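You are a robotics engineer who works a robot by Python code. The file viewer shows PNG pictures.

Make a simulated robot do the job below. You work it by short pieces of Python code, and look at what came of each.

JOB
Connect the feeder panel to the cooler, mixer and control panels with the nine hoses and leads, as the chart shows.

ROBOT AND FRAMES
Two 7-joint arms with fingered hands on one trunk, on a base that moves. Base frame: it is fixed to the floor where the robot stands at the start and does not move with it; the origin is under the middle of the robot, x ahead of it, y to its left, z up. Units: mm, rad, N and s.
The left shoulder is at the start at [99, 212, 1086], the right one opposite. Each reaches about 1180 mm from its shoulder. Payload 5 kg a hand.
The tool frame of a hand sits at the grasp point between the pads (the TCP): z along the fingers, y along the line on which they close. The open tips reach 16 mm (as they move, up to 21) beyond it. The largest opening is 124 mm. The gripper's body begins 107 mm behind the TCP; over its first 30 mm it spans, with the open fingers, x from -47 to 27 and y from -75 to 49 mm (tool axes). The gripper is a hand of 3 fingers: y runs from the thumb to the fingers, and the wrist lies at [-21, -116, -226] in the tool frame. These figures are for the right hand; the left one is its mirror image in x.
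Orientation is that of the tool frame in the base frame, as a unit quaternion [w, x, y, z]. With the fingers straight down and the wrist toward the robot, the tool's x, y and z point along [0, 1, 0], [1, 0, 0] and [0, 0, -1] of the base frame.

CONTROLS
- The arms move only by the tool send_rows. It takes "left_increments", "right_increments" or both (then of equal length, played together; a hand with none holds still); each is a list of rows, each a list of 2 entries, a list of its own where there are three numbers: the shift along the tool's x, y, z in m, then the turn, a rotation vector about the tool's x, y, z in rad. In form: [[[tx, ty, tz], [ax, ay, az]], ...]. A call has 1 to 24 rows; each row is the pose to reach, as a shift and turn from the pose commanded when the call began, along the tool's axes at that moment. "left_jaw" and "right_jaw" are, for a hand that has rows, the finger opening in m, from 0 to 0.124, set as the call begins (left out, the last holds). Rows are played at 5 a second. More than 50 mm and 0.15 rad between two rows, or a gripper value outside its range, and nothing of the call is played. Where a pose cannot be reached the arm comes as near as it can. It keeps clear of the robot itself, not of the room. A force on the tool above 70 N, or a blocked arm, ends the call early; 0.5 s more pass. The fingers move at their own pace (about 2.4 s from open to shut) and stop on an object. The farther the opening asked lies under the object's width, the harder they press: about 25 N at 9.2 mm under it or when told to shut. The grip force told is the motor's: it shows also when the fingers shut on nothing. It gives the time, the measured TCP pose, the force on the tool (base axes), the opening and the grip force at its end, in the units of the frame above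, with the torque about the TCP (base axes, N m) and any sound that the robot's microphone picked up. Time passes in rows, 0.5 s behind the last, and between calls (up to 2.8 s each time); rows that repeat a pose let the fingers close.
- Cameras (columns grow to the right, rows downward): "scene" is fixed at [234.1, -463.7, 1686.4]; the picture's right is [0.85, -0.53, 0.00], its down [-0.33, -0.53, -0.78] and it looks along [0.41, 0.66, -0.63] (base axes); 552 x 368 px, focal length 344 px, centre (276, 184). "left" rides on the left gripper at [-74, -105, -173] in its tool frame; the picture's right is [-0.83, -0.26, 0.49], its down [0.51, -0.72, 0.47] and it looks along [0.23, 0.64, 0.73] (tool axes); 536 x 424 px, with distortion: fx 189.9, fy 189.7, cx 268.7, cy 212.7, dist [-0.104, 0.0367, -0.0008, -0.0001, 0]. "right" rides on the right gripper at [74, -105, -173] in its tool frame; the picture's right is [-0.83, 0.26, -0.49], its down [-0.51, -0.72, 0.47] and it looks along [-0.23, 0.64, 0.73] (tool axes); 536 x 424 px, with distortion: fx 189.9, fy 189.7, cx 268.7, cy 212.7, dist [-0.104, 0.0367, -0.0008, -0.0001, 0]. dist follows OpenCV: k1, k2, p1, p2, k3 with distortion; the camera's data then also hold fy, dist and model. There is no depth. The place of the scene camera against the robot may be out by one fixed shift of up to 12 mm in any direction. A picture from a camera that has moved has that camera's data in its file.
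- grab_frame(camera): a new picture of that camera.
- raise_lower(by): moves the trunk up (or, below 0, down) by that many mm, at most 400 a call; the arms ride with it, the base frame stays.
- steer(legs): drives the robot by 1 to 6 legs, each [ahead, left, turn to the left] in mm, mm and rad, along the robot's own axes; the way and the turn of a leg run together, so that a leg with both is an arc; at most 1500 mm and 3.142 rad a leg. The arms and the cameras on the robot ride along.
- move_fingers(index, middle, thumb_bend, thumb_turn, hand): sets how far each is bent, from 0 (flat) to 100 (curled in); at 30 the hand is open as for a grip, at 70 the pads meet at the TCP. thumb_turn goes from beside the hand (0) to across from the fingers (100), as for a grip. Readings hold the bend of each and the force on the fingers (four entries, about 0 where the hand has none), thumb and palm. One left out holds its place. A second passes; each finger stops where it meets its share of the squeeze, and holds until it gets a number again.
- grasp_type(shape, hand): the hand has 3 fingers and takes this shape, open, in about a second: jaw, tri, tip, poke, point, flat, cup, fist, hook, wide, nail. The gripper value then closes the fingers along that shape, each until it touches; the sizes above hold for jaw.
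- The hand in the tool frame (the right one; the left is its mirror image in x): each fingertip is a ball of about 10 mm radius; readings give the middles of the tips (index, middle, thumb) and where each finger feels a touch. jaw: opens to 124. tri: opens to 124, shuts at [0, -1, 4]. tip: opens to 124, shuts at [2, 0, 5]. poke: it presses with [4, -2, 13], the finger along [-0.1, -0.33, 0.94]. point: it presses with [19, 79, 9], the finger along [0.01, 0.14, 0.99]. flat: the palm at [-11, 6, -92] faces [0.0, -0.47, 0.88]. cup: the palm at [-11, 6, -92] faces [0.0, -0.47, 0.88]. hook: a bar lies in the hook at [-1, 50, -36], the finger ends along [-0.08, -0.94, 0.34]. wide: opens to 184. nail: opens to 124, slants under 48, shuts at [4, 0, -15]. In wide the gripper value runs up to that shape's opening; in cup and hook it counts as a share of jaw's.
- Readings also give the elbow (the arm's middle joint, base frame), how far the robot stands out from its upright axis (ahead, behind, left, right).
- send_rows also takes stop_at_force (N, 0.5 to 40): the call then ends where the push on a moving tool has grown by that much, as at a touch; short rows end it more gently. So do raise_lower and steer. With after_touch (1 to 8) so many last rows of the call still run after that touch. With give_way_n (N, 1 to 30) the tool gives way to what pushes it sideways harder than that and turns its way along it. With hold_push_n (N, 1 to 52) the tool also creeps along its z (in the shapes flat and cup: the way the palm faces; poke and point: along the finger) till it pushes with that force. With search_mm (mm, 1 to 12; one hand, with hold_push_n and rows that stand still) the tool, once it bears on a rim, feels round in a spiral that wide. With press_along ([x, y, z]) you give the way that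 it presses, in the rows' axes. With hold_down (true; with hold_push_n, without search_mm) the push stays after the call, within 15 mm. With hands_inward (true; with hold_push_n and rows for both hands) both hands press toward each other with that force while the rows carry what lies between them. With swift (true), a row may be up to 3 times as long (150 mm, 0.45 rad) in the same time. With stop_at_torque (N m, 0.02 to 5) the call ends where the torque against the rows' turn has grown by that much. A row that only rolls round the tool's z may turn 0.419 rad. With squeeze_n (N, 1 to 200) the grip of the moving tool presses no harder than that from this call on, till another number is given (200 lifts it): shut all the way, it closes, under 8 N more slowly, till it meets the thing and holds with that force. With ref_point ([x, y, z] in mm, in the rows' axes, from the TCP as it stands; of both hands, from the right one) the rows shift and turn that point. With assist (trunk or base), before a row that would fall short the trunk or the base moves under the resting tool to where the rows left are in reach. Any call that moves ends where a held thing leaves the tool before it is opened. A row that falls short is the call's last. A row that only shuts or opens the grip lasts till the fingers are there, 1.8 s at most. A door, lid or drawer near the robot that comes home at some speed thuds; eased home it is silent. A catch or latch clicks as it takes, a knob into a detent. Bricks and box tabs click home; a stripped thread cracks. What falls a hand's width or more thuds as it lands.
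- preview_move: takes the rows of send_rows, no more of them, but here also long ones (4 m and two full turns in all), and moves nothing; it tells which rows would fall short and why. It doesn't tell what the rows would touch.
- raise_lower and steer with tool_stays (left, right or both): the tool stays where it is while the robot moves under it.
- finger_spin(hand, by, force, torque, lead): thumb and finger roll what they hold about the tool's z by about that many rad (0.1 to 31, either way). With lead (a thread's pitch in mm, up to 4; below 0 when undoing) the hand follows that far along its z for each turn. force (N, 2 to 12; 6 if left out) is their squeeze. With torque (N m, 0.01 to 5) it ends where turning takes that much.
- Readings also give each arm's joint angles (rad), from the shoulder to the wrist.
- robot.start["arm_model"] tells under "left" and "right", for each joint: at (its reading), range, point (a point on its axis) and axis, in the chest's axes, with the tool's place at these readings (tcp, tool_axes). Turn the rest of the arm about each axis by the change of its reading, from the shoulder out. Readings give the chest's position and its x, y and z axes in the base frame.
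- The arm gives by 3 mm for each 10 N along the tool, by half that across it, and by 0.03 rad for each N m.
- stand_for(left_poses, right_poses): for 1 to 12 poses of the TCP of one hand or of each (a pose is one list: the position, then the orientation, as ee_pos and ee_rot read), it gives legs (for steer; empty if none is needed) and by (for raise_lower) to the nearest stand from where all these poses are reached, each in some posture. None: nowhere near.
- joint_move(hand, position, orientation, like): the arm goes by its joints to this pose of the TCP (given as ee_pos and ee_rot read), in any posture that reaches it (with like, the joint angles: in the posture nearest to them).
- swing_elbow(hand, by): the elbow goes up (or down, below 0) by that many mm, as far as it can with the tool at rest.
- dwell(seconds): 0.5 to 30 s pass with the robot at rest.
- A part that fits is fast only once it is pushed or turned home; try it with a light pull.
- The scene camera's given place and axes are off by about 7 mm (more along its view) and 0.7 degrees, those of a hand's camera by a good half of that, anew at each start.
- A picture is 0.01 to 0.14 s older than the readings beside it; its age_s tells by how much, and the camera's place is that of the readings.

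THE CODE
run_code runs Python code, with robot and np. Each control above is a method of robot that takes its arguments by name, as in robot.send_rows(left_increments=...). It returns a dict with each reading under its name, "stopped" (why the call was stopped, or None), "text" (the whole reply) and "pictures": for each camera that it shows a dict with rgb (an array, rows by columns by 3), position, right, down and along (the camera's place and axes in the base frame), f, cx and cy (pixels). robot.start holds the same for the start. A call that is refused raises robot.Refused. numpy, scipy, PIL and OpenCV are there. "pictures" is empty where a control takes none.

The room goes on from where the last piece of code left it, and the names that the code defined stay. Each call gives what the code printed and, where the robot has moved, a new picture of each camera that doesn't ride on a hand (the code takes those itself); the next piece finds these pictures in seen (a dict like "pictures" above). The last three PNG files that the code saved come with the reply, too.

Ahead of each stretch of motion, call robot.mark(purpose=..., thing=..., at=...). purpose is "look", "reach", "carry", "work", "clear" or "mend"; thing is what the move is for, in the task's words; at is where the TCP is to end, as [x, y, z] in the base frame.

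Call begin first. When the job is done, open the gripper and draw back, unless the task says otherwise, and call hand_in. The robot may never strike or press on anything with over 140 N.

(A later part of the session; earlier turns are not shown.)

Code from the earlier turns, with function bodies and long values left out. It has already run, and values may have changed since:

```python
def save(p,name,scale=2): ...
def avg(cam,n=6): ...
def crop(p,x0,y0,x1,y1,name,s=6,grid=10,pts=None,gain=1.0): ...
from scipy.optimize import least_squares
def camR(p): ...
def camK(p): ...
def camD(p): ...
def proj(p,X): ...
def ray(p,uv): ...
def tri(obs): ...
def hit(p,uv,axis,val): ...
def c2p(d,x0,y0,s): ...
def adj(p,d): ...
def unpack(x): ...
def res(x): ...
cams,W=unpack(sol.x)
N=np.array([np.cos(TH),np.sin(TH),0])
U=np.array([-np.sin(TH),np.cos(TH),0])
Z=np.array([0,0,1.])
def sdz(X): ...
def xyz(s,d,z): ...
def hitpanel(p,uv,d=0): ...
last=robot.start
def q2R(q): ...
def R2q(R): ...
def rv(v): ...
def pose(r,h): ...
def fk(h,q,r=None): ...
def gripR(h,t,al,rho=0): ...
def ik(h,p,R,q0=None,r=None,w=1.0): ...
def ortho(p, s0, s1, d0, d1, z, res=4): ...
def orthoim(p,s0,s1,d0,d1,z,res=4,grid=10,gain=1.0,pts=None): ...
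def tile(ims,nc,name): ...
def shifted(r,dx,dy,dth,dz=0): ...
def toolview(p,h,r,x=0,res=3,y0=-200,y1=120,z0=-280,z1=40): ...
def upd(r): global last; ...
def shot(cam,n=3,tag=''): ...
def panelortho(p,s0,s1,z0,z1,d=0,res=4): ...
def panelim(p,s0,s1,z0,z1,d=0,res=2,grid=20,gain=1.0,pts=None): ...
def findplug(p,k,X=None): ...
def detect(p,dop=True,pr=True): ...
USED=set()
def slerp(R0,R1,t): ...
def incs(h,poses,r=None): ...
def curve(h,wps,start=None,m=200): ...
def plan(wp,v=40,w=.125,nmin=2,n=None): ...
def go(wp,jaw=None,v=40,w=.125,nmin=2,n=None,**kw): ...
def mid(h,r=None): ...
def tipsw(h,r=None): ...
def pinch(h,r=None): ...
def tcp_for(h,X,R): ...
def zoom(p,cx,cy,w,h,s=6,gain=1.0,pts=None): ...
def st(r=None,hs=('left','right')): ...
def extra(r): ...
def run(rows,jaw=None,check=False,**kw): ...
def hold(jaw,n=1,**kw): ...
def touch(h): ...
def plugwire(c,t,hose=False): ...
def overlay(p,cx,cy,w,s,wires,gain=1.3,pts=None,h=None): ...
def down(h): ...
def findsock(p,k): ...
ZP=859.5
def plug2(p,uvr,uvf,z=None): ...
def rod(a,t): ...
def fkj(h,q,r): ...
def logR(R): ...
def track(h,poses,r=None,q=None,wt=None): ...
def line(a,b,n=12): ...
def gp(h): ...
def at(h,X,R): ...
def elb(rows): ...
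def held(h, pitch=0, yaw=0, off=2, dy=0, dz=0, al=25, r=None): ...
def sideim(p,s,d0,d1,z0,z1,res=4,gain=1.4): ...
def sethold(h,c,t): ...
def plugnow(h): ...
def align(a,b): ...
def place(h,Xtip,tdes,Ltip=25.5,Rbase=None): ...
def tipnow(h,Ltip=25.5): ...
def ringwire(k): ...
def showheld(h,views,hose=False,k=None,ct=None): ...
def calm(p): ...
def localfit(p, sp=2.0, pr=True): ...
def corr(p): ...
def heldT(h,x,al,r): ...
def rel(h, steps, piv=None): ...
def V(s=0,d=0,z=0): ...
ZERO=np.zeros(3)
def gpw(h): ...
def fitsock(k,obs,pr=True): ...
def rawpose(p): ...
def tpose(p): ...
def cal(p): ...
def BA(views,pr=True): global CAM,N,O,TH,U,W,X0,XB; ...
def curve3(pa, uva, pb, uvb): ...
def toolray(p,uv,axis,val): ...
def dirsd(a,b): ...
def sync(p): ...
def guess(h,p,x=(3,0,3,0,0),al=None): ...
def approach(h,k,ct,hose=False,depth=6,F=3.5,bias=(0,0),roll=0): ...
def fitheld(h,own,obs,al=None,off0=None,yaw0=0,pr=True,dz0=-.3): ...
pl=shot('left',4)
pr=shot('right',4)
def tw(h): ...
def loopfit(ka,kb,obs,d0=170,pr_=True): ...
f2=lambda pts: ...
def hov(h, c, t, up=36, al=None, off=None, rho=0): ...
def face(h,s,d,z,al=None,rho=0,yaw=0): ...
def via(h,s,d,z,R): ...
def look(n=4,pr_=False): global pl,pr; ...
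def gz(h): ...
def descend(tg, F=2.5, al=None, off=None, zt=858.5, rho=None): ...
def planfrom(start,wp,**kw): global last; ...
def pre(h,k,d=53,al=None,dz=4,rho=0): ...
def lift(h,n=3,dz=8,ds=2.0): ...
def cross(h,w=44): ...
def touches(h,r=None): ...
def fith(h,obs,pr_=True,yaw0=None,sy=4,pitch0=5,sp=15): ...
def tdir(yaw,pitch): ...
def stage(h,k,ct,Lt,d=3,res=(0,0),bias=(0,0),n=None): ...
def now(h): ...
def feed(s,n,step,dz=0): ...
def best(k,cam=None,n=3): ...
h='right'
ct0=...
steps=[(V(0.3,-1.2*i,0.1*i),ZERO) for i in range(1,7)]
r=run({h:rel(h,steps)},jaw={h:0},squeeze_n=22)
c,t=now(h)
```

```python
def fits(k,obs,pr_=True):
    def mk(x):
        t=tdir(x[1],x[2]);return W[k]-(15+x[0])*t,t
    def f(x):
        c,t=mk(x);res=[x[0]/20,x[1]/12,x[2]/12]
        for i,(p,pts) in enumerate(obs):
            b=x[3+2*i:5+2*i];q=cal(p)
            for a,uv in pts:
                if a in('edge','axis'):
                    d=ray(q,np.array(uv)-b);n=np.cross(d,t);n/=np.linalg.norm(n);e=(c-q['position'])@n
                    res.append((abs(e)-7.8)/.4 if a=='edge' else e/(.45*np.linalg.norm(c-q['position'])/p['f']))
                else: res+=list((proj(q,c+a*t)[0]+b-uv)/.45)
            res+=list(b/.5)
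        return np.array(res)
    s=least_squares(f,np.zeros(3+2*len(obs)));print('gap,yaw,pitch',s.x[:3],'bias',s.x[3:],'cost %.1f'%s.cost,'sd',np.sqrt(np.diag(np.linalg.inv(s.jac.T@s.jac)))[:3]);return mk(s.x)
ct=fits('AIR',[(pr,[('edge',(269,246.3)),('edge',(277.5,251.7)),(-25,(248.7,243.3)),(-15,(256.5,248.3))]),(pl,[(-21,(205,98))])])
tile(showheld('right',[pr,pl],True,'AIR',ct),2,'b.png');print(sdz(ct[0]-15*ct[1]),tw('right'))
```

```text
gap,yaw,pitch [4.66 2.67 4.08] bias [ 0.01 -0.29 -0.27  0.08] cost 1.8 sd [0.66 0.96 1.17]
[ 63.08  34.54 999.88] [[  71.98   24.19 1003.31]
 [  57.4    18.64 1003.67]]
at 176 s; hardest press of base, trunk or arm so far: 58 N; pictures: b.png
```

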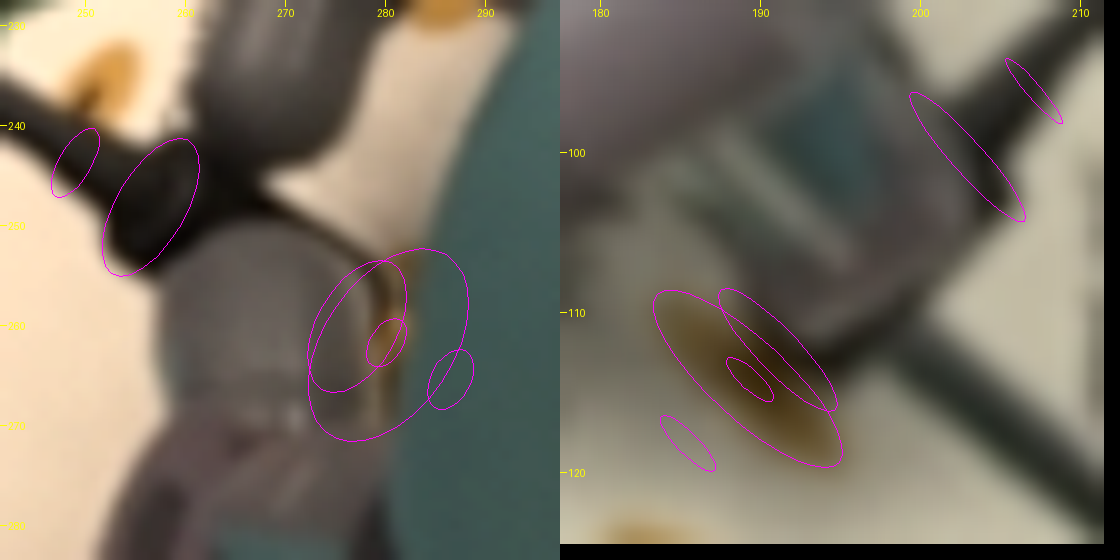

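```python
def gshut(h): return np.array([-5.7 if h=='left' else 5.7,-2.7 if h=='right' else -1.5,-14.3])
def behind(h,k,gap,al=28,rho=0,dz=1.2,ds=0,usepic=True):
    x,R=tpose({'left':pl,'right':pr}[h]) if usepic else pose(last,h)
    F=np.array(last[h+'_wrist_force']);g0=x+R@gshut(h)-0.3*F;s,_,z=sdz(W[k])
    X=xyz(s+ds,gap+30+12,z+dz);dl=sdz(X)-sdz(g0);dr=logR(gripR(h,N,al,rho)@R.T);piv=pose(last,h)[0]+R@gshut(h)
    back=min(0.3*max(0,-F@N)+1,dl[1]*.3)
    steps=[(V(dl[0]*c,back*a+(dl[1]-back)*b,dl[2]*c),dr*c) for a,b,c in ((.6,0,0),(1,.06,.1),(1,.35,.4),(1,.75,.8),(1,1,1))]
    rows={h:rel(h,steps,piv)};robot.mark(purpose='work',thing=f'press plug home in {k}',at=list(rows[h][-1][0].round(1)))
    return rows
def press(h,k,gap,F=19,extra_=9,dz=1.2):
    n=int(np.ceil((gap+2+extra_)/1.7));steps=[(V(),ZERO)]*2+[(V(0,-1.7*i,dz*min(1,i/5)),ZERO) for i in range(1,n+1)]
    robot.mark(purpose='work',thing=f'press plug home in {k}',at=list((pose(last,h)[0]+N*(gap+2)).round(1)))
    r=run({h:rel(h,steps)},jaw={h:0},squeeze_n=20,stop_at_force=F);st(hs=[h]);touch(h);print('touch at',tw(h));return r
h='right'
rows=behind(h,'AIR',4.7);elb(rows)
r=run(rows,jaw={h:20});st()
look()
tile(cross('right')[:2],2,'b.png')
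x,R=tpose(pr);print('shut pinch',sdz(x+R@gshut(h)))
```

```text
right 5 rows; elbow min z [-282.  499. 1246.] end [-282.  499. 1246.] margin 0.70
t 177.5 stopped: None
left pinch [326.2  34.6 925.4] F(s,d,z) [-0.5  2.7 -0.3] gap 4.2 grip 10.3 tips [-5.6, 10.6, -13.3] [-3.1, -17.5, -15.7] ff [9.2, 0.1, 0.0, 0.0, 9.2, 0.0] elbow [ 610.  458. 1098.] q [1.714, 0.447, -1.065, 1.03, 1.621, -1.246, -1.126]
right pinch [  66.1   44.4 1005.9] F(s,d,z) [ 1.3 -0.2 -0.3] gap 21.4 grip 0.1 tips [4.9, 20.3, -14.8] [2.5, -21.5, -16.6] ff [0.0, 0.0, 0.0, 0.0, 0.1, 0.0] elbow [-278.  493. 1247.] q [2.114, 0.714, -1.724, 1.351, 2.033, -0.763, -1.297]
left 4 sockets; pinch pic [325.3  34.7 925.2] read [326.2  34.6 925.4]
right 2 sockets; pinch pic [  66.6   43.9 1006.5] read [  66.1   44.4 1005.9]
shut pinch [  64.53   45.04 1004.34]
at 177 s; hardest press of base, trunk or arm so far: 58 N; pictures: scene, b.png
```

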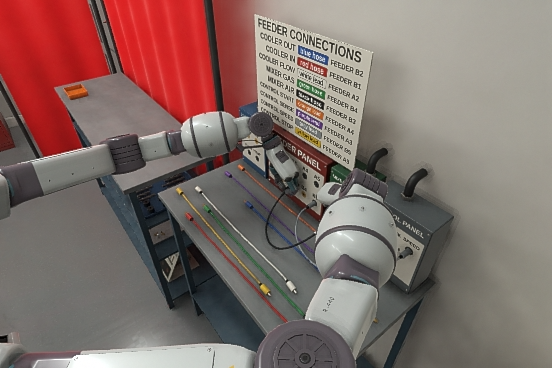

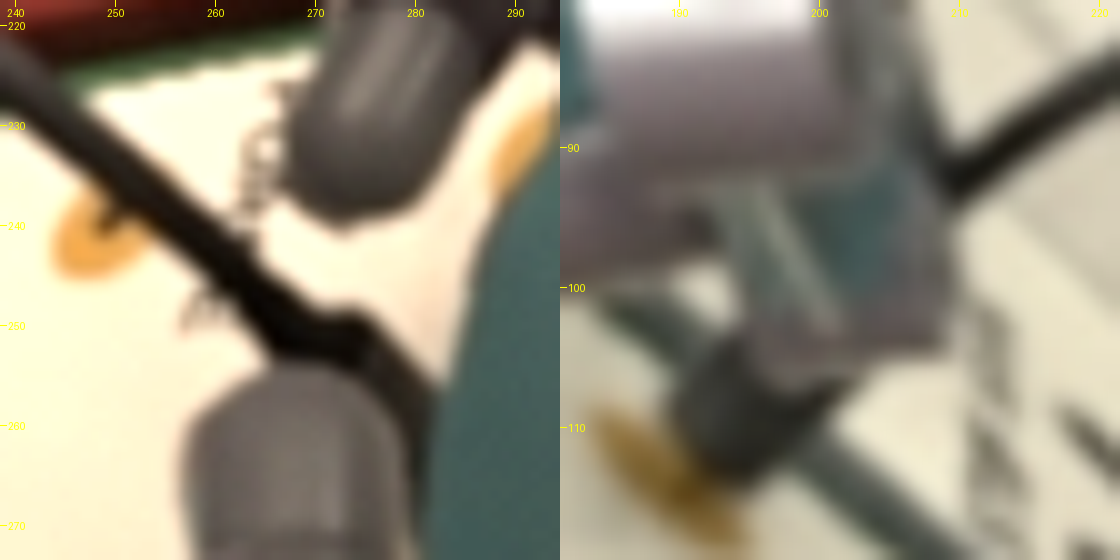

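```python
ct=fits('AIR',[(pr,[('edge',(276.5,250.3)),('edge',(281,255)),('axis',(266,249.5))]),(pl,[(15,(192.6,110.6)),('axis',(209.5,93))])])
tile(showheld('right',[pr,pl],True,'AIR',ct),2,'b.png');print(sdz(ct[0]-15*ct[1]))
```

```text
gap,yaw,pitch [8.51 0.07 2.93] bias [-0.12  0.11  0.01 -0.01] cost 0.4 sd [1.23 1.32 1.09]
[  64.64   38.46 1000.37]
at 177 s; hardest press of base, trunk or arm so far: 58 N; pictures: b.png
```

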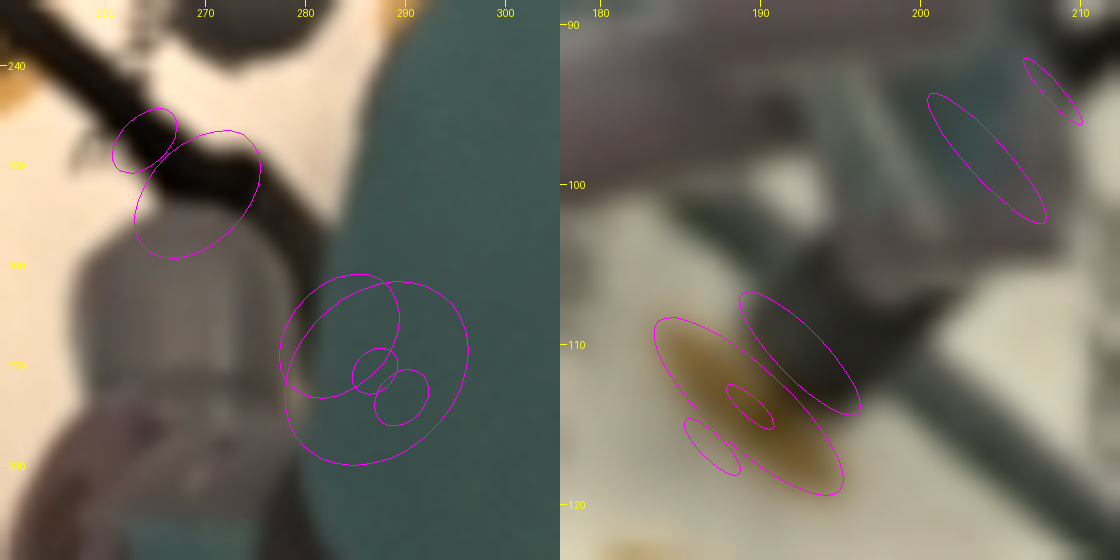

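```python
def press(h,k,gap,F=19,extra_=9,dz=1.2,pre=(0,0,0)):
    p0=V(*pre);n=int(np.ceil((gap+2+extra_)/1.7));steps=[(p0,ZERO)]*2+[(p0+V(0,-1.7*i,dz*min(1,i/5)),ZERO) for i in range(1,n+1)]
    robot.mark(purpose='work',thing=f'press plug home in {k}',at=list((pose(last,h)[0]+p0+N*(gap+2)).round(1)))
    r=run({h:rel(h,steps)},jaw={h:0},squeeze_n=20,stop_at_force=F);st(hs=[h]);touch(h);print('touch at',tw(h));return r
h='right'
r=press(h,'AIR',6,F=20,extra_=10,pre=(0,3,-0.7));st(hs=['left']);touch('left')
look()
tile(cross('right')[:2]+showheld('right',[pr,pl],True,'AIR',(W['AIR']-15*N,N)),2,'b.png')
```

```text
>> heard: snap | stopped in row 13 (right hand): the force on the tool changed by as much as was asked; the commanded pose now lies on the row's line, as far along as the tool got
t 180.9 stopped: stopped in row 13 (right hand): the force on the tool changed by as much as was asked; the commanded pose now lies on the row's line, as far along as the tool got
right pinch [  62.8   38.7 1006.7] F(s,d,z) [-0.7  9.8  1.7] gap 0.3 grip 19.3 tips [5.9, 5.5, -14.3] [5.0, -13.2, -15.6] ff [0.0, 0.0, 0.0, 0.0, 5.5, 0.0] elbow [-274.  490. 1245.] q [2.101, 0.7, -1.702, 1.321, 2.032, -0.778, -1.306]
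['right_touch: [-, -, [-0.4, -10.8, -7.4]]']
touch at [[  55.91   30.02 1002.77]]
t 180.9 stopped: stopped in row 13 (right hand): the force on the tool changed by as much as was asked; the commanded pose now lies on the row's line, as far along as the tool got
left pinch [325.7  37.2 926.9] F(s,d,z) [0.5 0.9 0.1] gap 4.5 grip 6.6 tips [-5.6, 10.6, -13.3] [-3.0, -16.0, -16.5] ff [7.0, 0.0, 0.0, 0.0, 7.0, 0.0] elbow [ 610.  456. 1097.] q [1.714, 0.447, -1.065, 1.025, 1.623, -1.248, -1.129]
['left_touch: [[-0.3, 5.3, -5.7], -, [2.0, -10.4, -5.3]]']
left 4 sockets; pinch pic [325.4  35.4 926.1] read [325.7  37.2 926.9]
right 2 sockets; pinch pic [  64.5   39.  1006.9] read [  62.8   38.7 1006.7]
at 181 s; hardest press of base, trunk or arm so far: 58 N; pictures: scene, b.png
```

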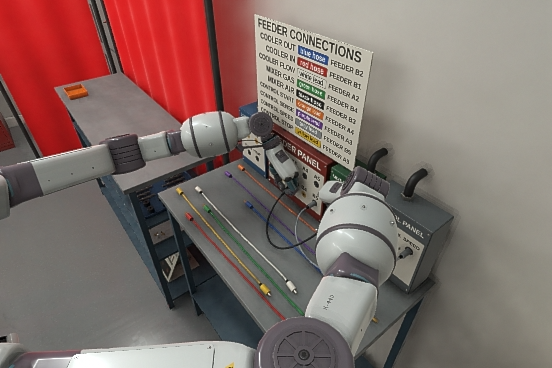

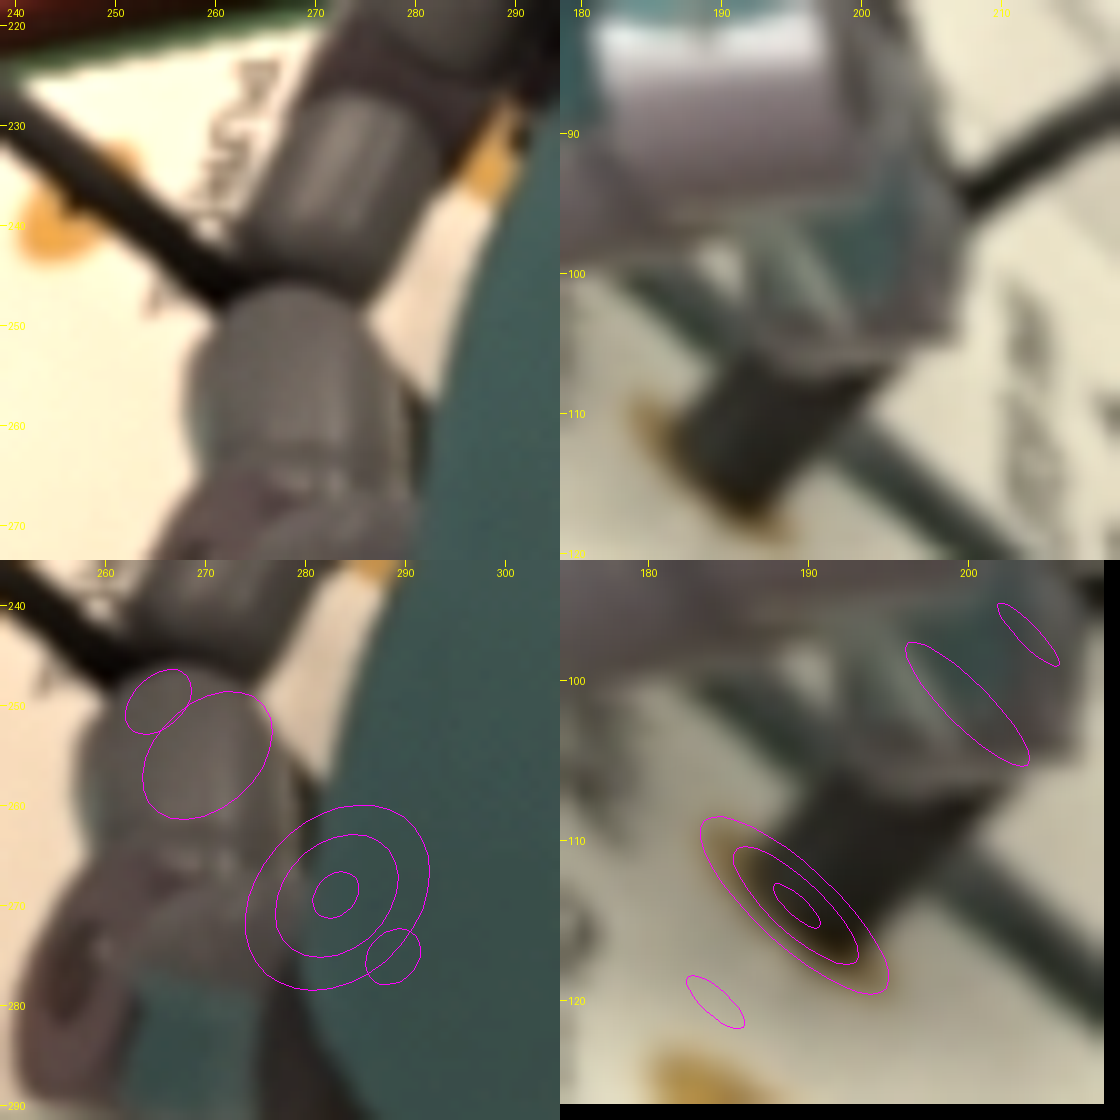

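```python
USED.add('AIR')
ps=shot('scene',4);localfit(ps,pr=False)
tile(cross('left'),3,'a.png')
tile(showheld('left',[pl,pr,ps],True,'B3',now('left')),3,'b.png');c,t=now('left');print(sdz(c+30*t))
```

```text
[320.7   -2.35 924.41]
at 181 s; hardest press of base, trunk or arm so far: 58 N; pictures: a.png, b.png
```

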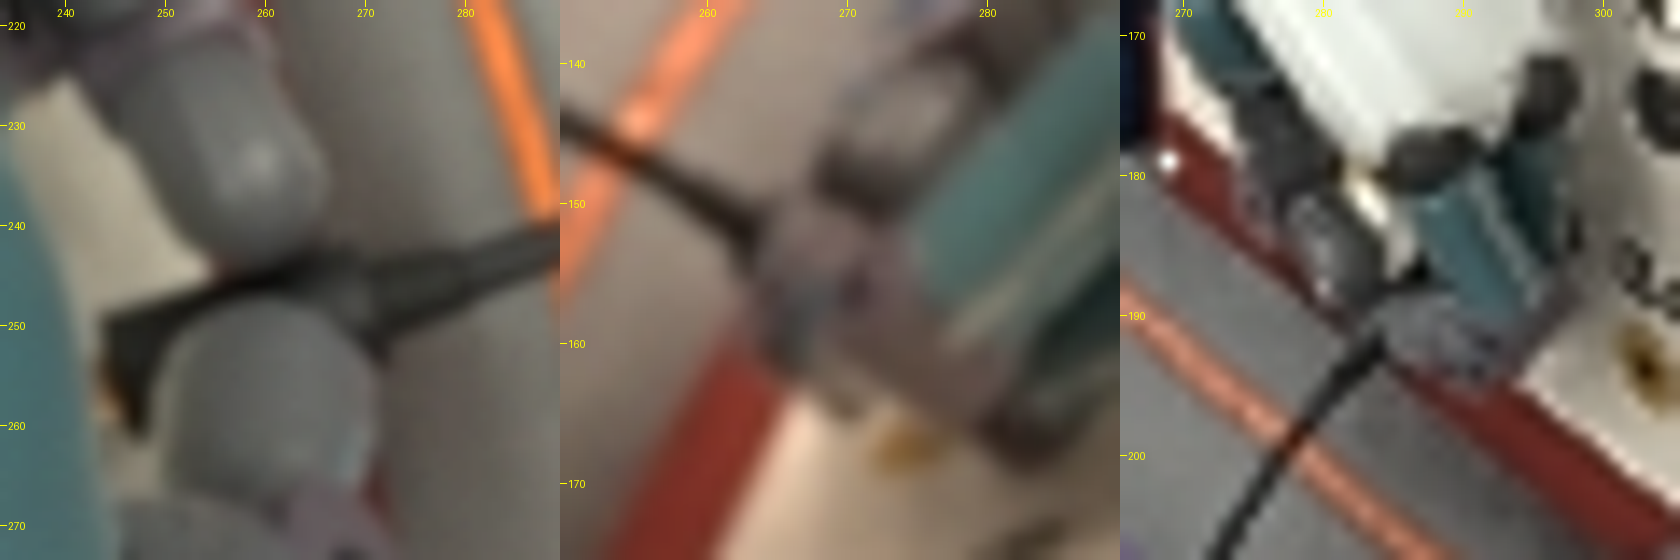

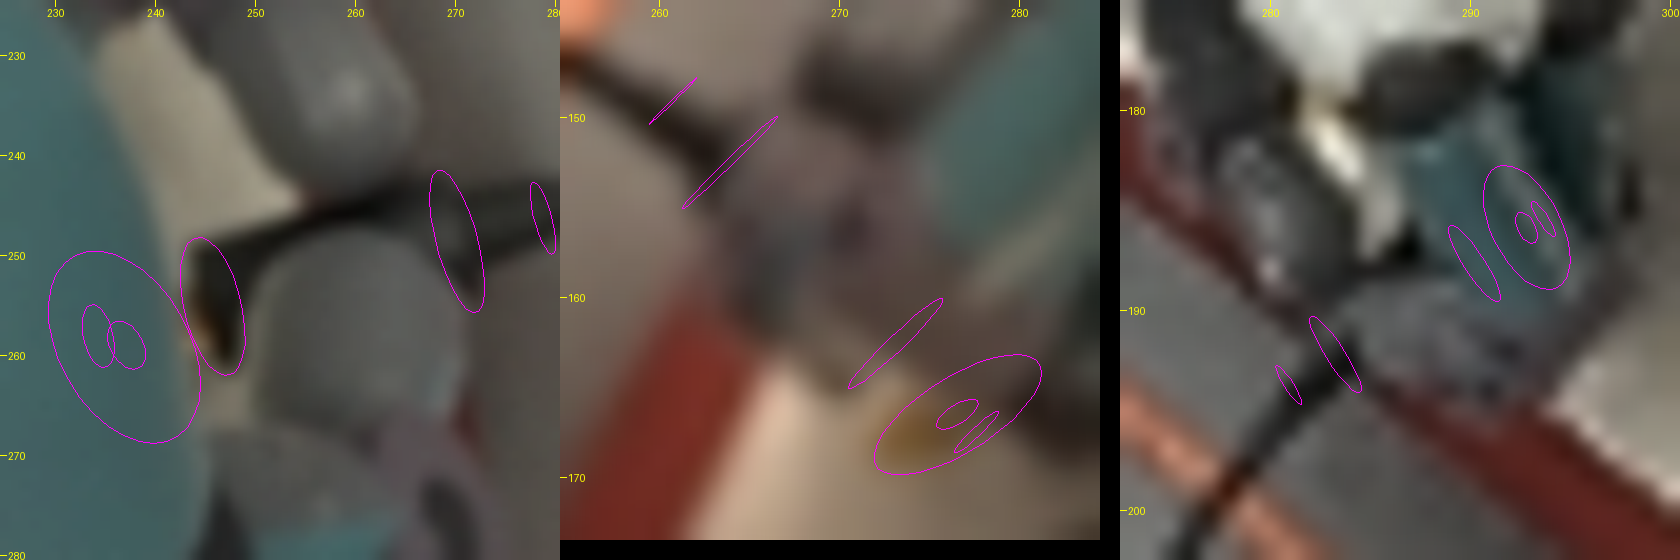

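```python
h='left'
ct=fits('B3',[(pl,[('edge',(244,248.9)),('edge',(253,245.9)),('edge',(261,243.7)),(-25,(278.7,246.4)),(15,(246,254.5))]),(pr,[('axis',(262,151.8))]),(ps,[('axis',(283,193))])])
print(tw(h),sdz(ct[0]))
robot.mark(purpose='work',thing='black hose plug into B3',at=list((pose(last,h)[0]+V(-2,-1,6)).round(1)))
steps=[(V(-2.2*f,-1.2,6.0*f),ZERO) for f in (0,.15,.4,.7,.9,1)]
r=run({h:rel(h,steps)},jaw={h:0},squeeze_n=11);st(hs=[h]);touch('left');print(r['left_wrist_torque'])
look();ps=shot('scene',4);localfit(ps,pr=False)
tile(cross('left'),3,'a.png')
```

```text
gap,yaw,pitch [11.69 -5.2  17.27] bias [-0.25 -1.02 -0.08  0.08  0.06  0.09] cost 6.6 sd [0.73 0.92 1.46]
[[318.05  31.26 918.42]
 [333.88  30.13 918.28]] [324.77  25.4  914.51]
t 183.0 stopped: None
left pinch [322.7  34.6 932.1] F(s,d,z) [2.9 9.4 2.2] gap 4.4 grip 5.1 tips [-5.6, 10.6, -13.3] [-2.4, -16.6, -16.5] ff [9.0, 0.1, 0.0, 0.0, 9.1, 0.0] elbow [ 605.  456. 1099.] q [1.717, 0.443, -1.063, 1.028, 1.62, -1.248, -1.122]
['left_touch: [[0.5, 6.0, -5.8], -, [0.6, -8.9, -4.8]]']
[0.03, -1.61, 0.7]
left 4 sockets; pinch pic [322.5  33.7 930.6] read [322.7  34.6 932.1]
right 2 sockets; pinch pic [  64.5   39.1 1006.9] read [  62.8   38.7 1006.7]
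at 183 s; hardest press of base, trunk or arm so far: 58 N; pictures: scene, a.png
```

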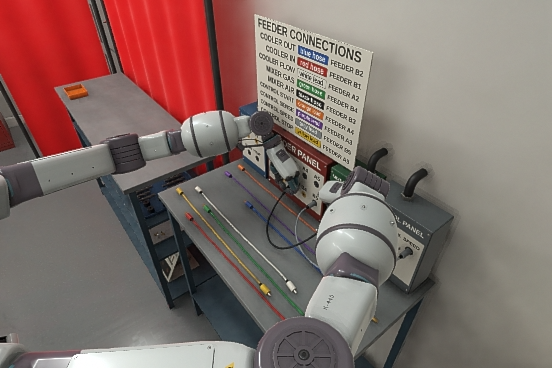

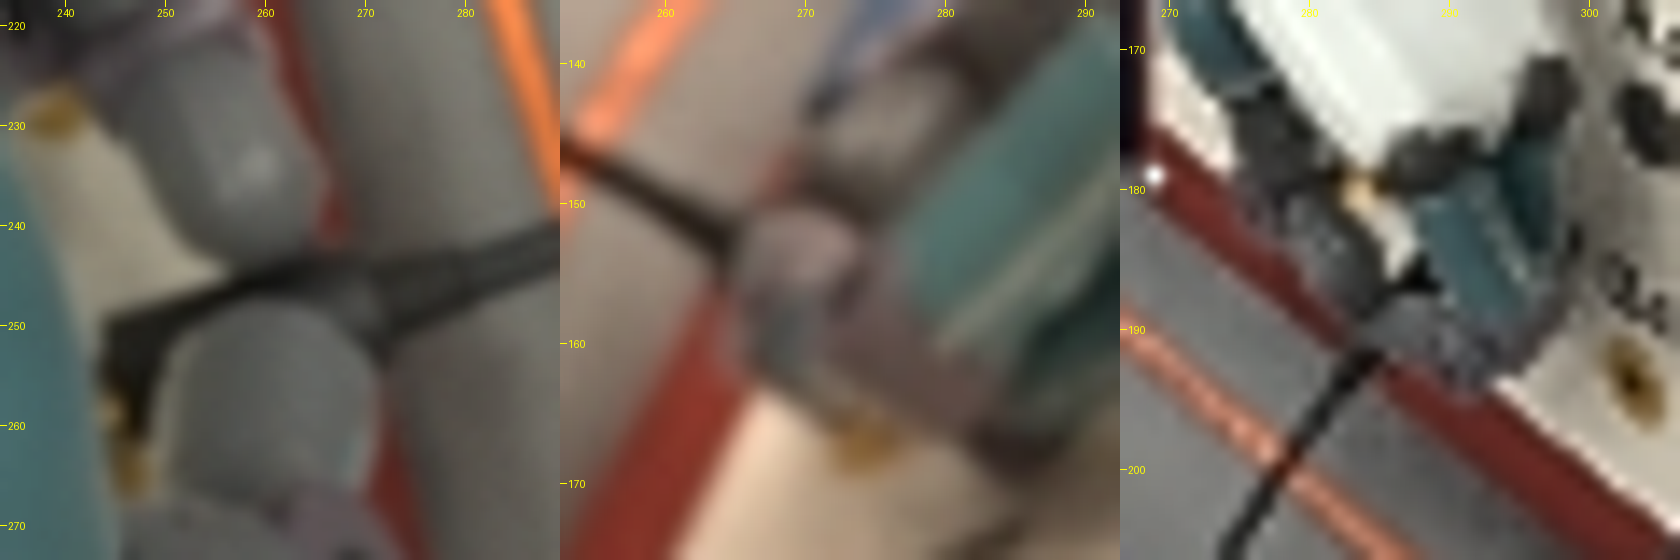

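```python
tile([orthoim(cal(pl),240,440,10,210,855,res=4,gain=1.4),orthoim(cal(ps),240,440,10,210,855,res=4,gain=1.4)],2,'a.png')
tile([orthoim(cal(pr),-130,-10,215,335,ZP,res=4,gain=1.8),orthoim(cal(ps),-130,-10,215,335,ZP,res=4,gain=1.4),orthoim(cal(pl),-130,-10,215,335,ZP,res=4,gain=1.4),orthoim(cal(ps),415,535,215,335,ZP,res=4,gain=1.4)],2,'b.png')
```

```text
at 183 s; hardest press of base, trunk or arm so far: 58 N; pictures: a.png, b.png
```

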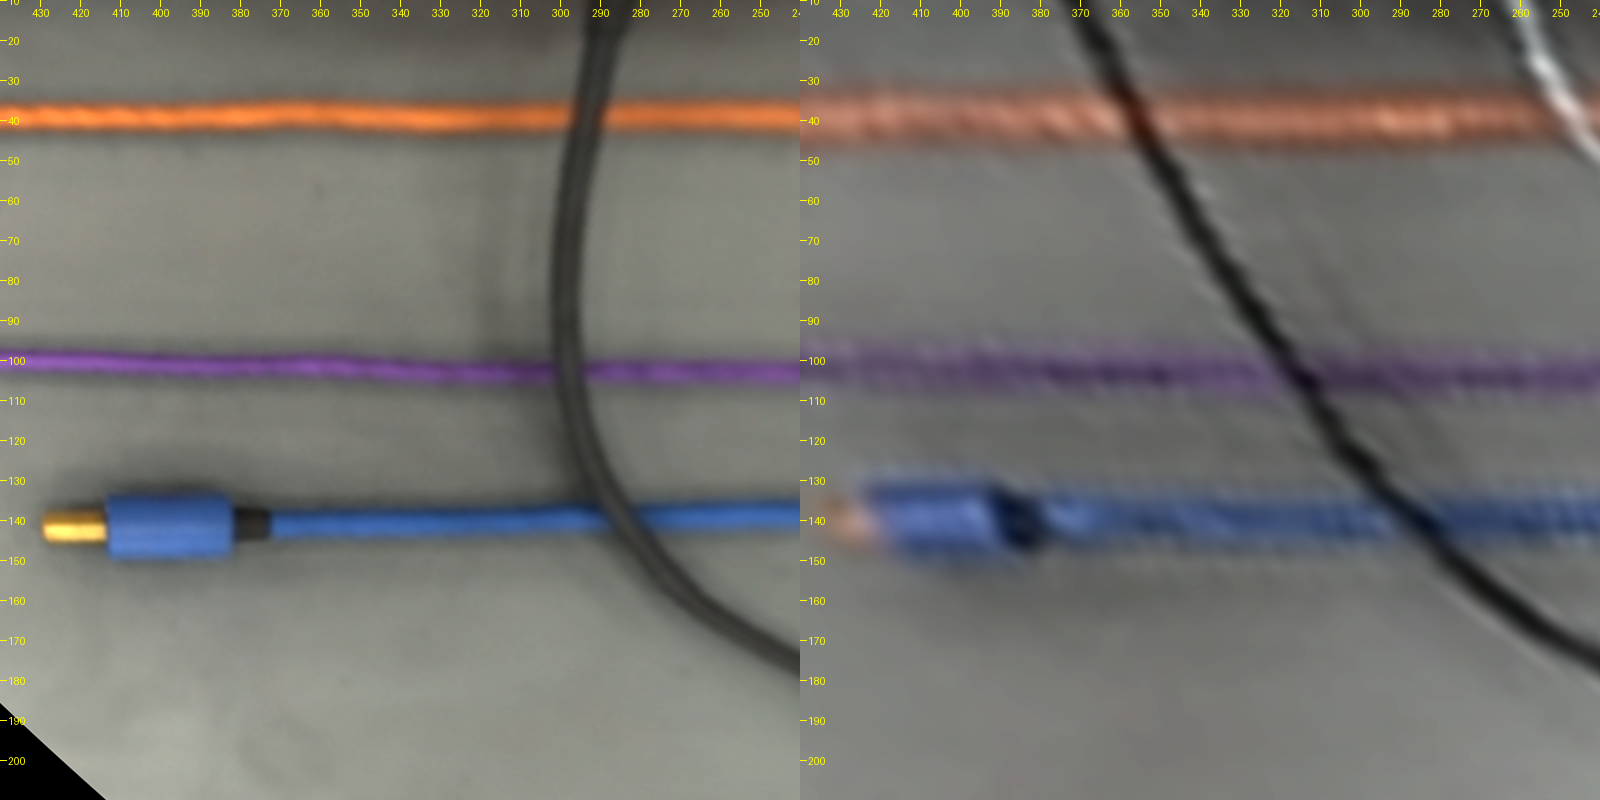

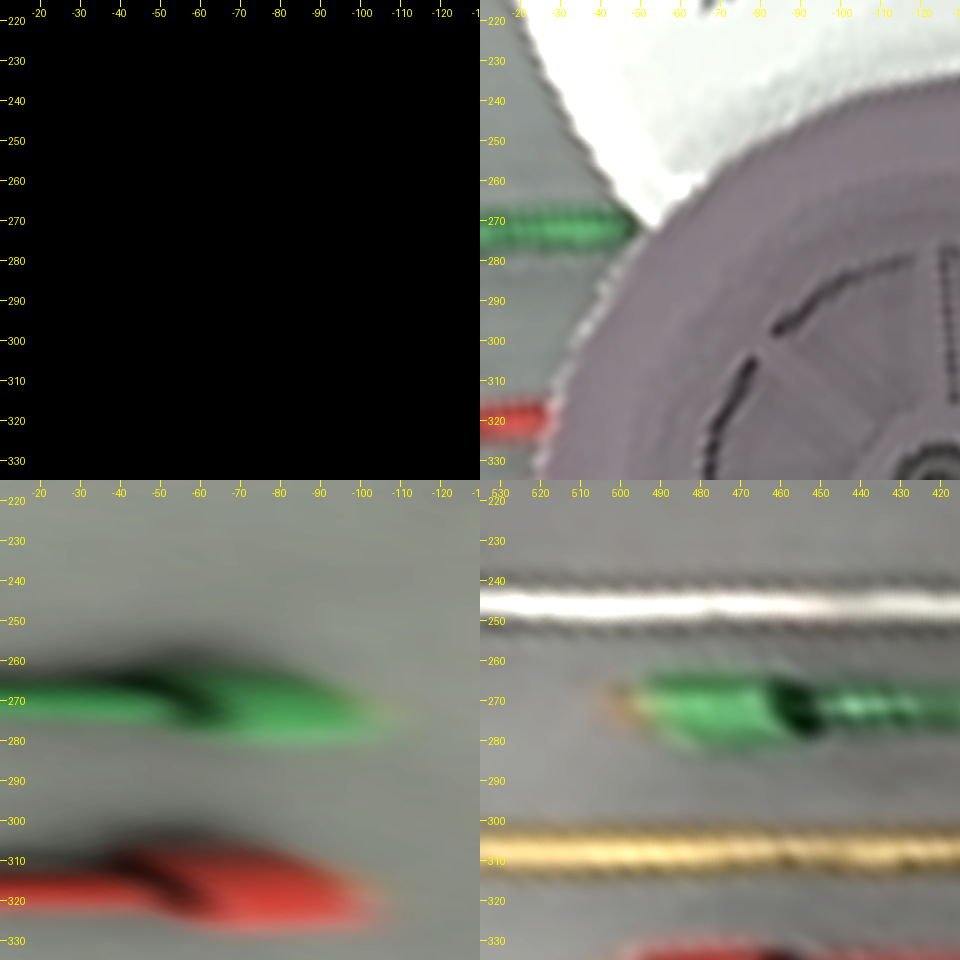

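```python
sync(pl);sync(pr)
RL0=pose(last,'left')[1];RR0=pose(last,'right')[1]
FL=face('left',326,79,875,14,2)
cG,tG=xyz(-72,272,ZP),dirsd(-1,.05)
HR=hov('right',cG,tG,up=36,al=20,rho=4)
wp={'left':[via('left',324,55,930,slerp(RL0,FL[1],.5)),via('left',326,79,905,FL[1]),FL],
    'right':[via('right',64,55,1040,RR0),via('right',40,150,1060,slerp(RR0,HR[1],.35)),via('right',-60,272,1000,slerp(RR0,HR[1],.9)),via('right',-63,272,940,HR[1]),HR]}
rows=plan(wp,v=42,w=.14)
p0,R0=pose(last,'right');rows['right']=[(p0+V(0,4,0),R0)]+rows['right'];rows['left']=[(pose(last,'left')[0]+V(0,3,0),RL0)]+rows['left']
elb(rows)
robot.mark(purpose='mend',thing='black hose plug: set down for a new grip',at=list(FL[0].round(1)))
r=run(rows,jaw={'right':26});st();touch('left')
look();ps=shot('scene',4);localfit(ps,pr=False)
tile(cross('left'),3,'a.png');save(pl,'b.png');save(pr,'c.png')
```

```text
left 17 rows; elbow min z [ 653.  496. 1054.] end [ 653.  496. 1054.] margin 0.76
right 17 rows; elbow min z [-277.  494. 1244.] end [-372.  588. 1262.] margin 0.31
t 187.9 stopped: None
left pinch [326.9  79.4 874.3] F(s,d,z) [-0.   0.5  0. ] gap 4.4 grip 4.4 tips [-5.6, 10.6, -13.3] [-2.9, -17.3, -14.1] ff [6.2, 0.0, 0.1, 0.0, 6.1, 0.0] elbow [ 656.  496. 1053.] q [1.588, 0.545, -1.049, 1.236, 1.599, -1.148, -1.171]
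right pinch [-64.3 270.  896.5] F(s,d,z) [-0.2  0.6 -0.1] gap 27.2 grip 0.2 tips [3.9, 23.3, -15.2] [2.7, -24.6, -17.4] ff [0.0, 0.1, 0.1, 0.0, 0.0, 0.0] elbow [-375.  591. 1248.] q [2.18, 0.991, -2.047, 2.143, 0.611, -1.354, 1.353]
['left_touch: [[-1.8, 5.2, -6.0], -, [1.4, -9.4, -4.9]]']
left 4 sockets; pinch pic [327.   79.3 874.5] read [326.9  79.4 874.3]
right 4 sockets; pinch pic [-65.5 268.9 896.3] read [-64.3 270.  896.5]
Traceback (most recent call last):
  File "code117", line 14, in <module>
    tile(cross('left'),3,'a.png');save(pl,'b.png');save(pr,'c.png')
         ~~~~~^^^^^^^^
  File "code97", line 4, in cross
    return [zoom(own,262 if h=='left' else 267,246,56,56,10,g(own)),zoom(o,*uv,40,40,14,g(o)),zoom(ps,*us,40,40,14,1.5)]
                                                                    ~~~~^^^^^^^^^^^^^^^^^^^^^
  File "code16", line 4, in zoom
    x0=int(cx-w/2);y0=int(cy-h/2);crop(p,max(0,x0),max(0,y0),min(p['rgb'].shape[1],x0+w),min(p['rgb'].shape[0],y0+h),'/tmp/z.bmp',s=s,gain=gain,pts=pts);return Image.open('/tmp/z.bmp').copy()
                                  ~~~~^^^^^^^^^^^^^^^^^^^^^^^^^^^^^^^^^^^^^^^^^^^^^^^^^^^^^^^^^^^^^^^^^^^^^^^^^^^^^^^^^^^^^^^^^^^^^^^^^^^^^^^^^^^^^^^^^^
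  File "code2", line 10, in crop
    im=Image.fromarray(a).resize(((x1-x0)*s,(y1-y0)*s),Image.BICUBIC)
ValueError: height and width must be > 0
at 188 s; hardest press of base, trunk or arm so far: 58 N; pictures: scene
```

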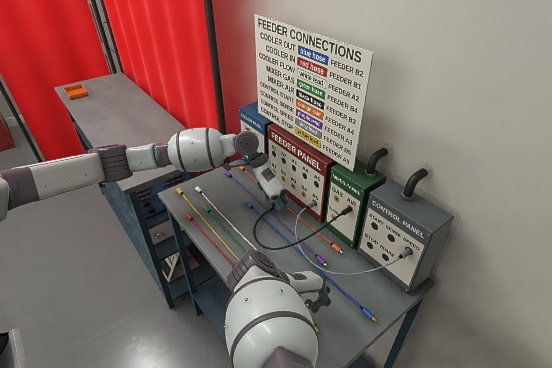

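```python
def cross(h,w=44):
    o={'left':pr,'right':pl}[h];own={'left':pl,'right':pr}[h];X=gpw(h)+8*N
    g=lambda p:1.9 if p['cam']=='right' else 1.55
    out=[zoom(own,262 if h=='left' else 267,246,56,56,10,g(own))]
    for p in (o,ps):
        uv=proj(cal(p),X)[0]
        if 5<uv[0]<p['rgb'].shape[1]-5 and 5<uv[1]<p['rgb'].shape[0]-5 and (X-p['position'])@p['along']>0: out.append(zoom(p,*uv,40,40,14,g(p)))
    return out
tile(cross('left'),3,'a.png');save(pl,'b.png');save(pr,'c.png')
```

```text
at 188 s; hardest press of base, trunk or arm so far: 58 N; pictures: a.png, b.png, c.png
```

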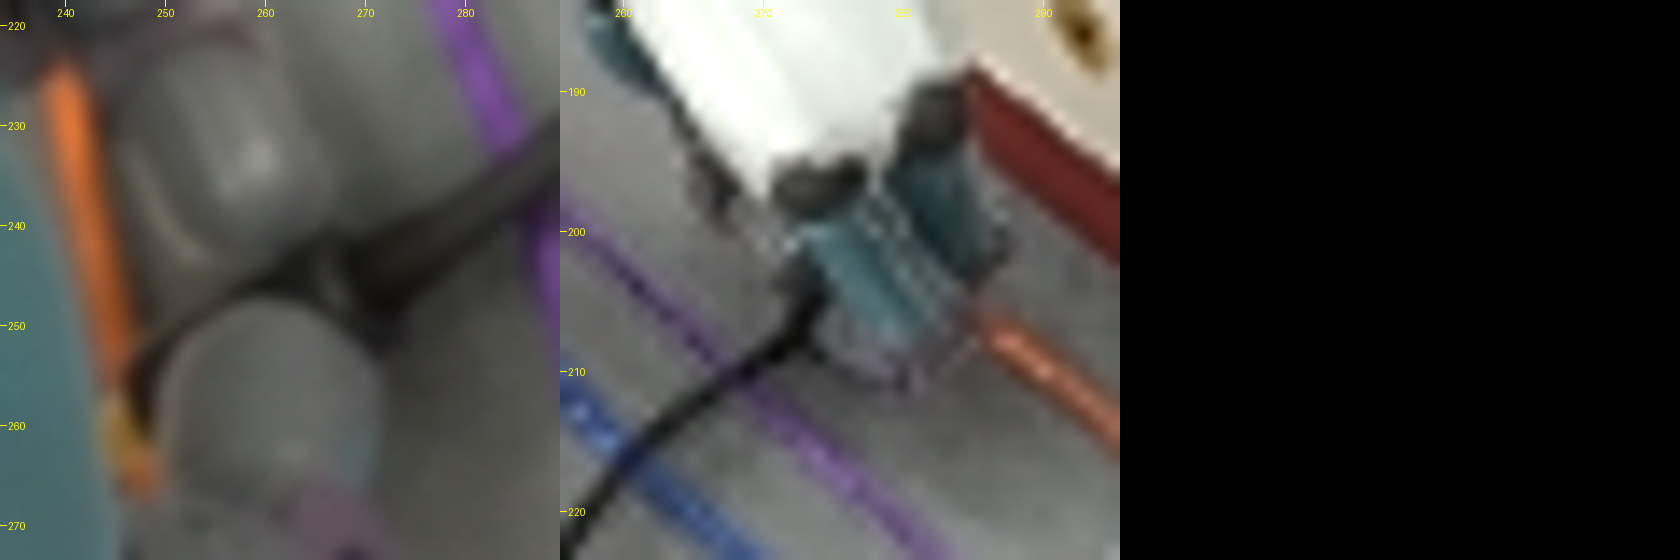

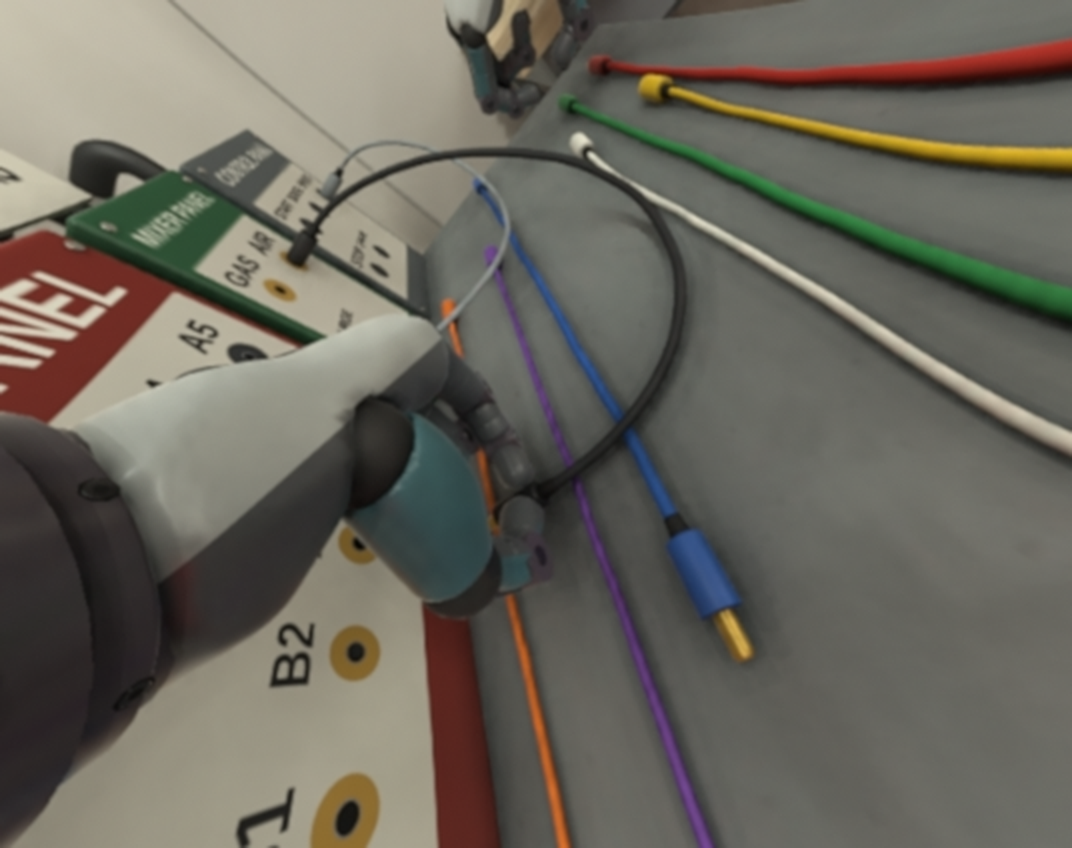

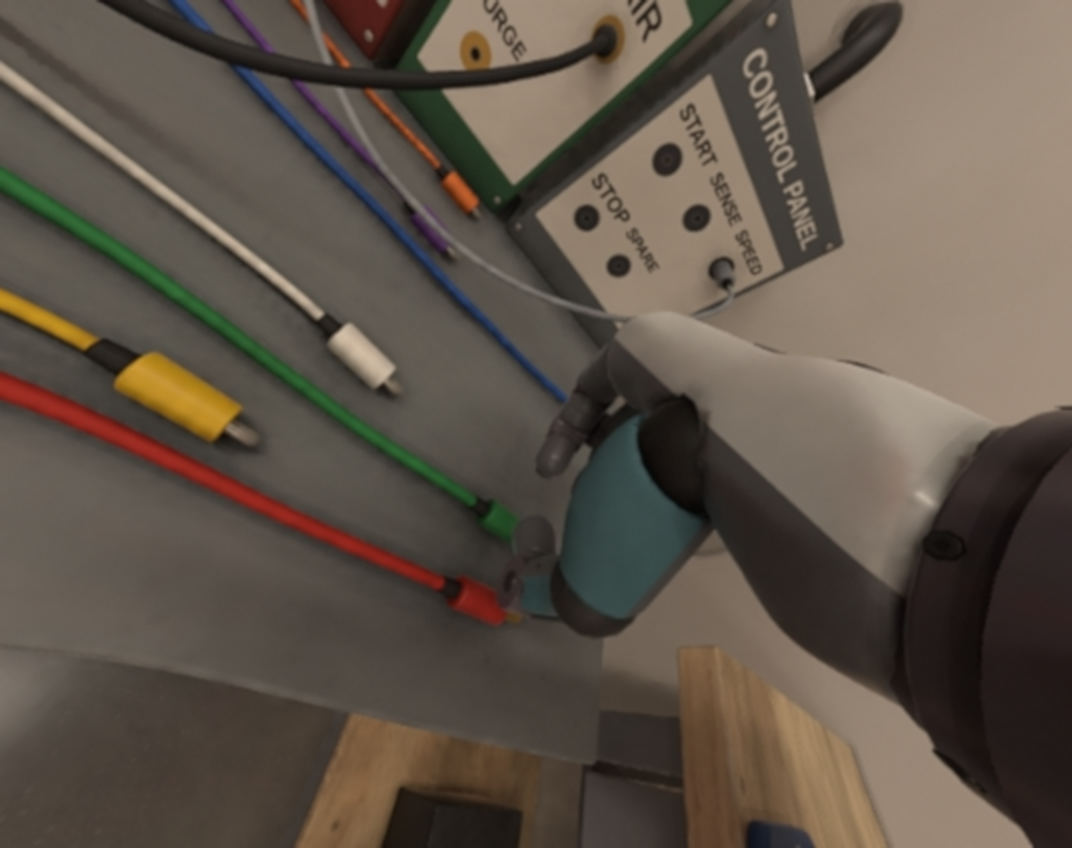

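```python
h='left';AL=20
x,R=tpose(pl);g0=x+R@gz(h);X=xyz(326.3,82,858.5);dl=X-g0;dr=logR(gripR(h,N,20,4)@R.T);piv=pose(last,h)[0]+R@gz(h)
steps=[(dl*f,dr*min(1,1.5*f)) for f in (.05,.25,.5,.72,.88,1)]
robot.mark(purpose='mend',thing='black hose plug: new grip',at=list((pose(last,h)[0]+dl).round(1)))
r=run({h:rel(h,steps,piv)},jaw={h:23},stop_at_force=3);st(hs=[h]);touch(h)
look();tile([zoom(pl,262,246,56,56,10,1.6),orthoim(cal(pl),290,360,40,110,ZP,res=8,gain=1.6)],2,'a.png');print(sdz(tipsw(h)))
```

```text
>> stopped in row 6 (left hand): the force on the tool changed by as much as was asked; the commanded pose now lies on the row's line, as far along as the tool got
t 189.8 stopped: stopped in row 6 (left hand): the force on the tool changed by as much as was asked; the commanded pose now lies on the row's line, as far along as the tool got
left pinch [324.   79.7 861. ] F(s,d,z) [ 0.3 -0.  -0.1] gap 24.6 grip 0.1 tips [-2.6, 21.7, -13.8] [-3.1, -23.3, -16.3] ff [0.1, 0.0, 0.0, 0.0, 0.2, 0.0] elbow [ 669.  515. 1032.] q [1.517, 0.586, -1.016, 1.316, 1.573, -1.028, -1.22]
[]
left 4 sockets; pinch pic [324.7  80.2 862.1] read [324.   79.7 861. ]
right 5 sockets; pinch pic [-65.2 269.3 896.7] read [-64.3 270.3 896.8]
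[[301.49  79.11 861.55]
 [346.53  80.2  860.4 ]]
at 190 s; hardest press of base, trunk or arm so far: 58 N; pictures: scene, a.png
```

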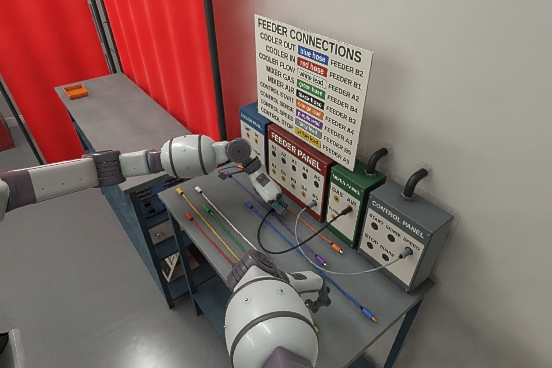

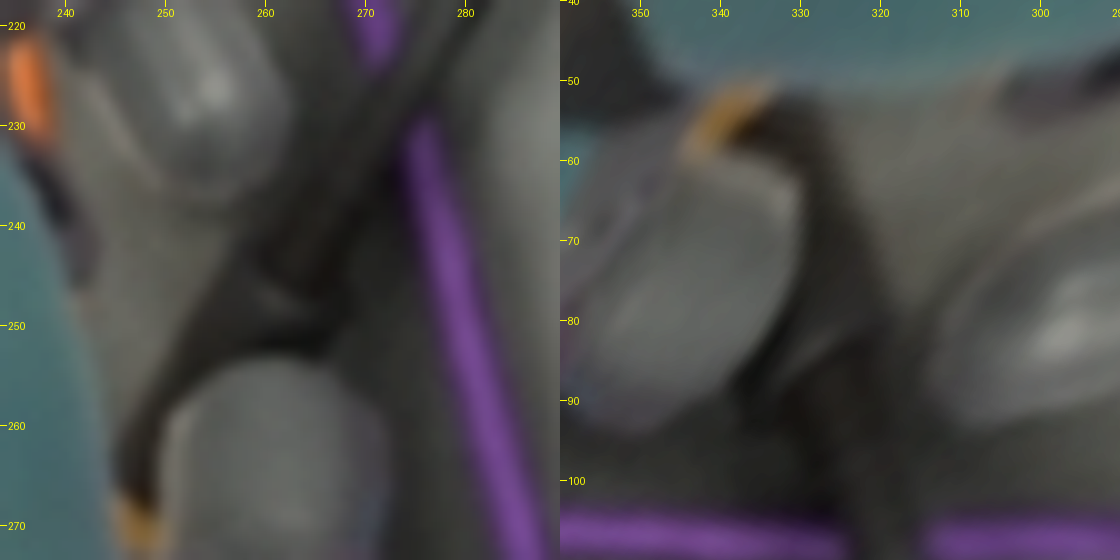

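```python
h='left'
x,R=tpose(pl);g0=x+R@gz(h);print(sdz(g0));dl=xyz(327.3,83,0)-g0;dl[2]=0;piv=pose(last,h)[0]+R@gz(h)
r=run({h:rel(h,[(dl*f+Z*z,Z*np.radians(15)*f) for f,z in((.5,.5),(1,0),(1,-1.2))],piv)})
r=hold({h:0},n=4,squeeze_n=7,hold_push_n=3,press_along=down(h));st(hs=[h]);touch(h)
look();tile([zoom(pl,262,246,56,56,10,1.6),orthoim(cal(pl),290,360,40,110,ZP,res=8,gain=1.6)],2,'a.png');print(sdz(tipsw(h)))
```

```text
[325.94  81.66 862.  ]
t 192.2 stopped: None
left pinch [327.1  85.4 863. ] F(s,d,z) [ 0.4 -0.4  3.2] gap 10.6 grip 4.3 tips [-6.1, 12.3, -15.9] [-2.8, -17.8, -17.3] ff [4.6, 0.0, 0.1, 0.0, 3.4, 0.0] elbow [ 686.  532. 1031.] q [1.497, 0.63, -1.047, 1.445, 1.321, -0.901, -0.81]
['left_touch: [[-8.2, 5.8, -11.6], -, [-3.5, -10.0, -14.9]]']
left 7 sockets; pinch pic [327.7  84.3 862.5] read [327.1  85.4 863. ]
right 5 sockets; pinch pic [-65.2 269.4 896.8] read [-64.3 270.3 896.9]
[[312.16  82.71 862.85]
 [342.    88.04 863.06]]
at 192 s; hardest press of base, trunk or arm so far: 58 N; pictures: scene, a.png
```

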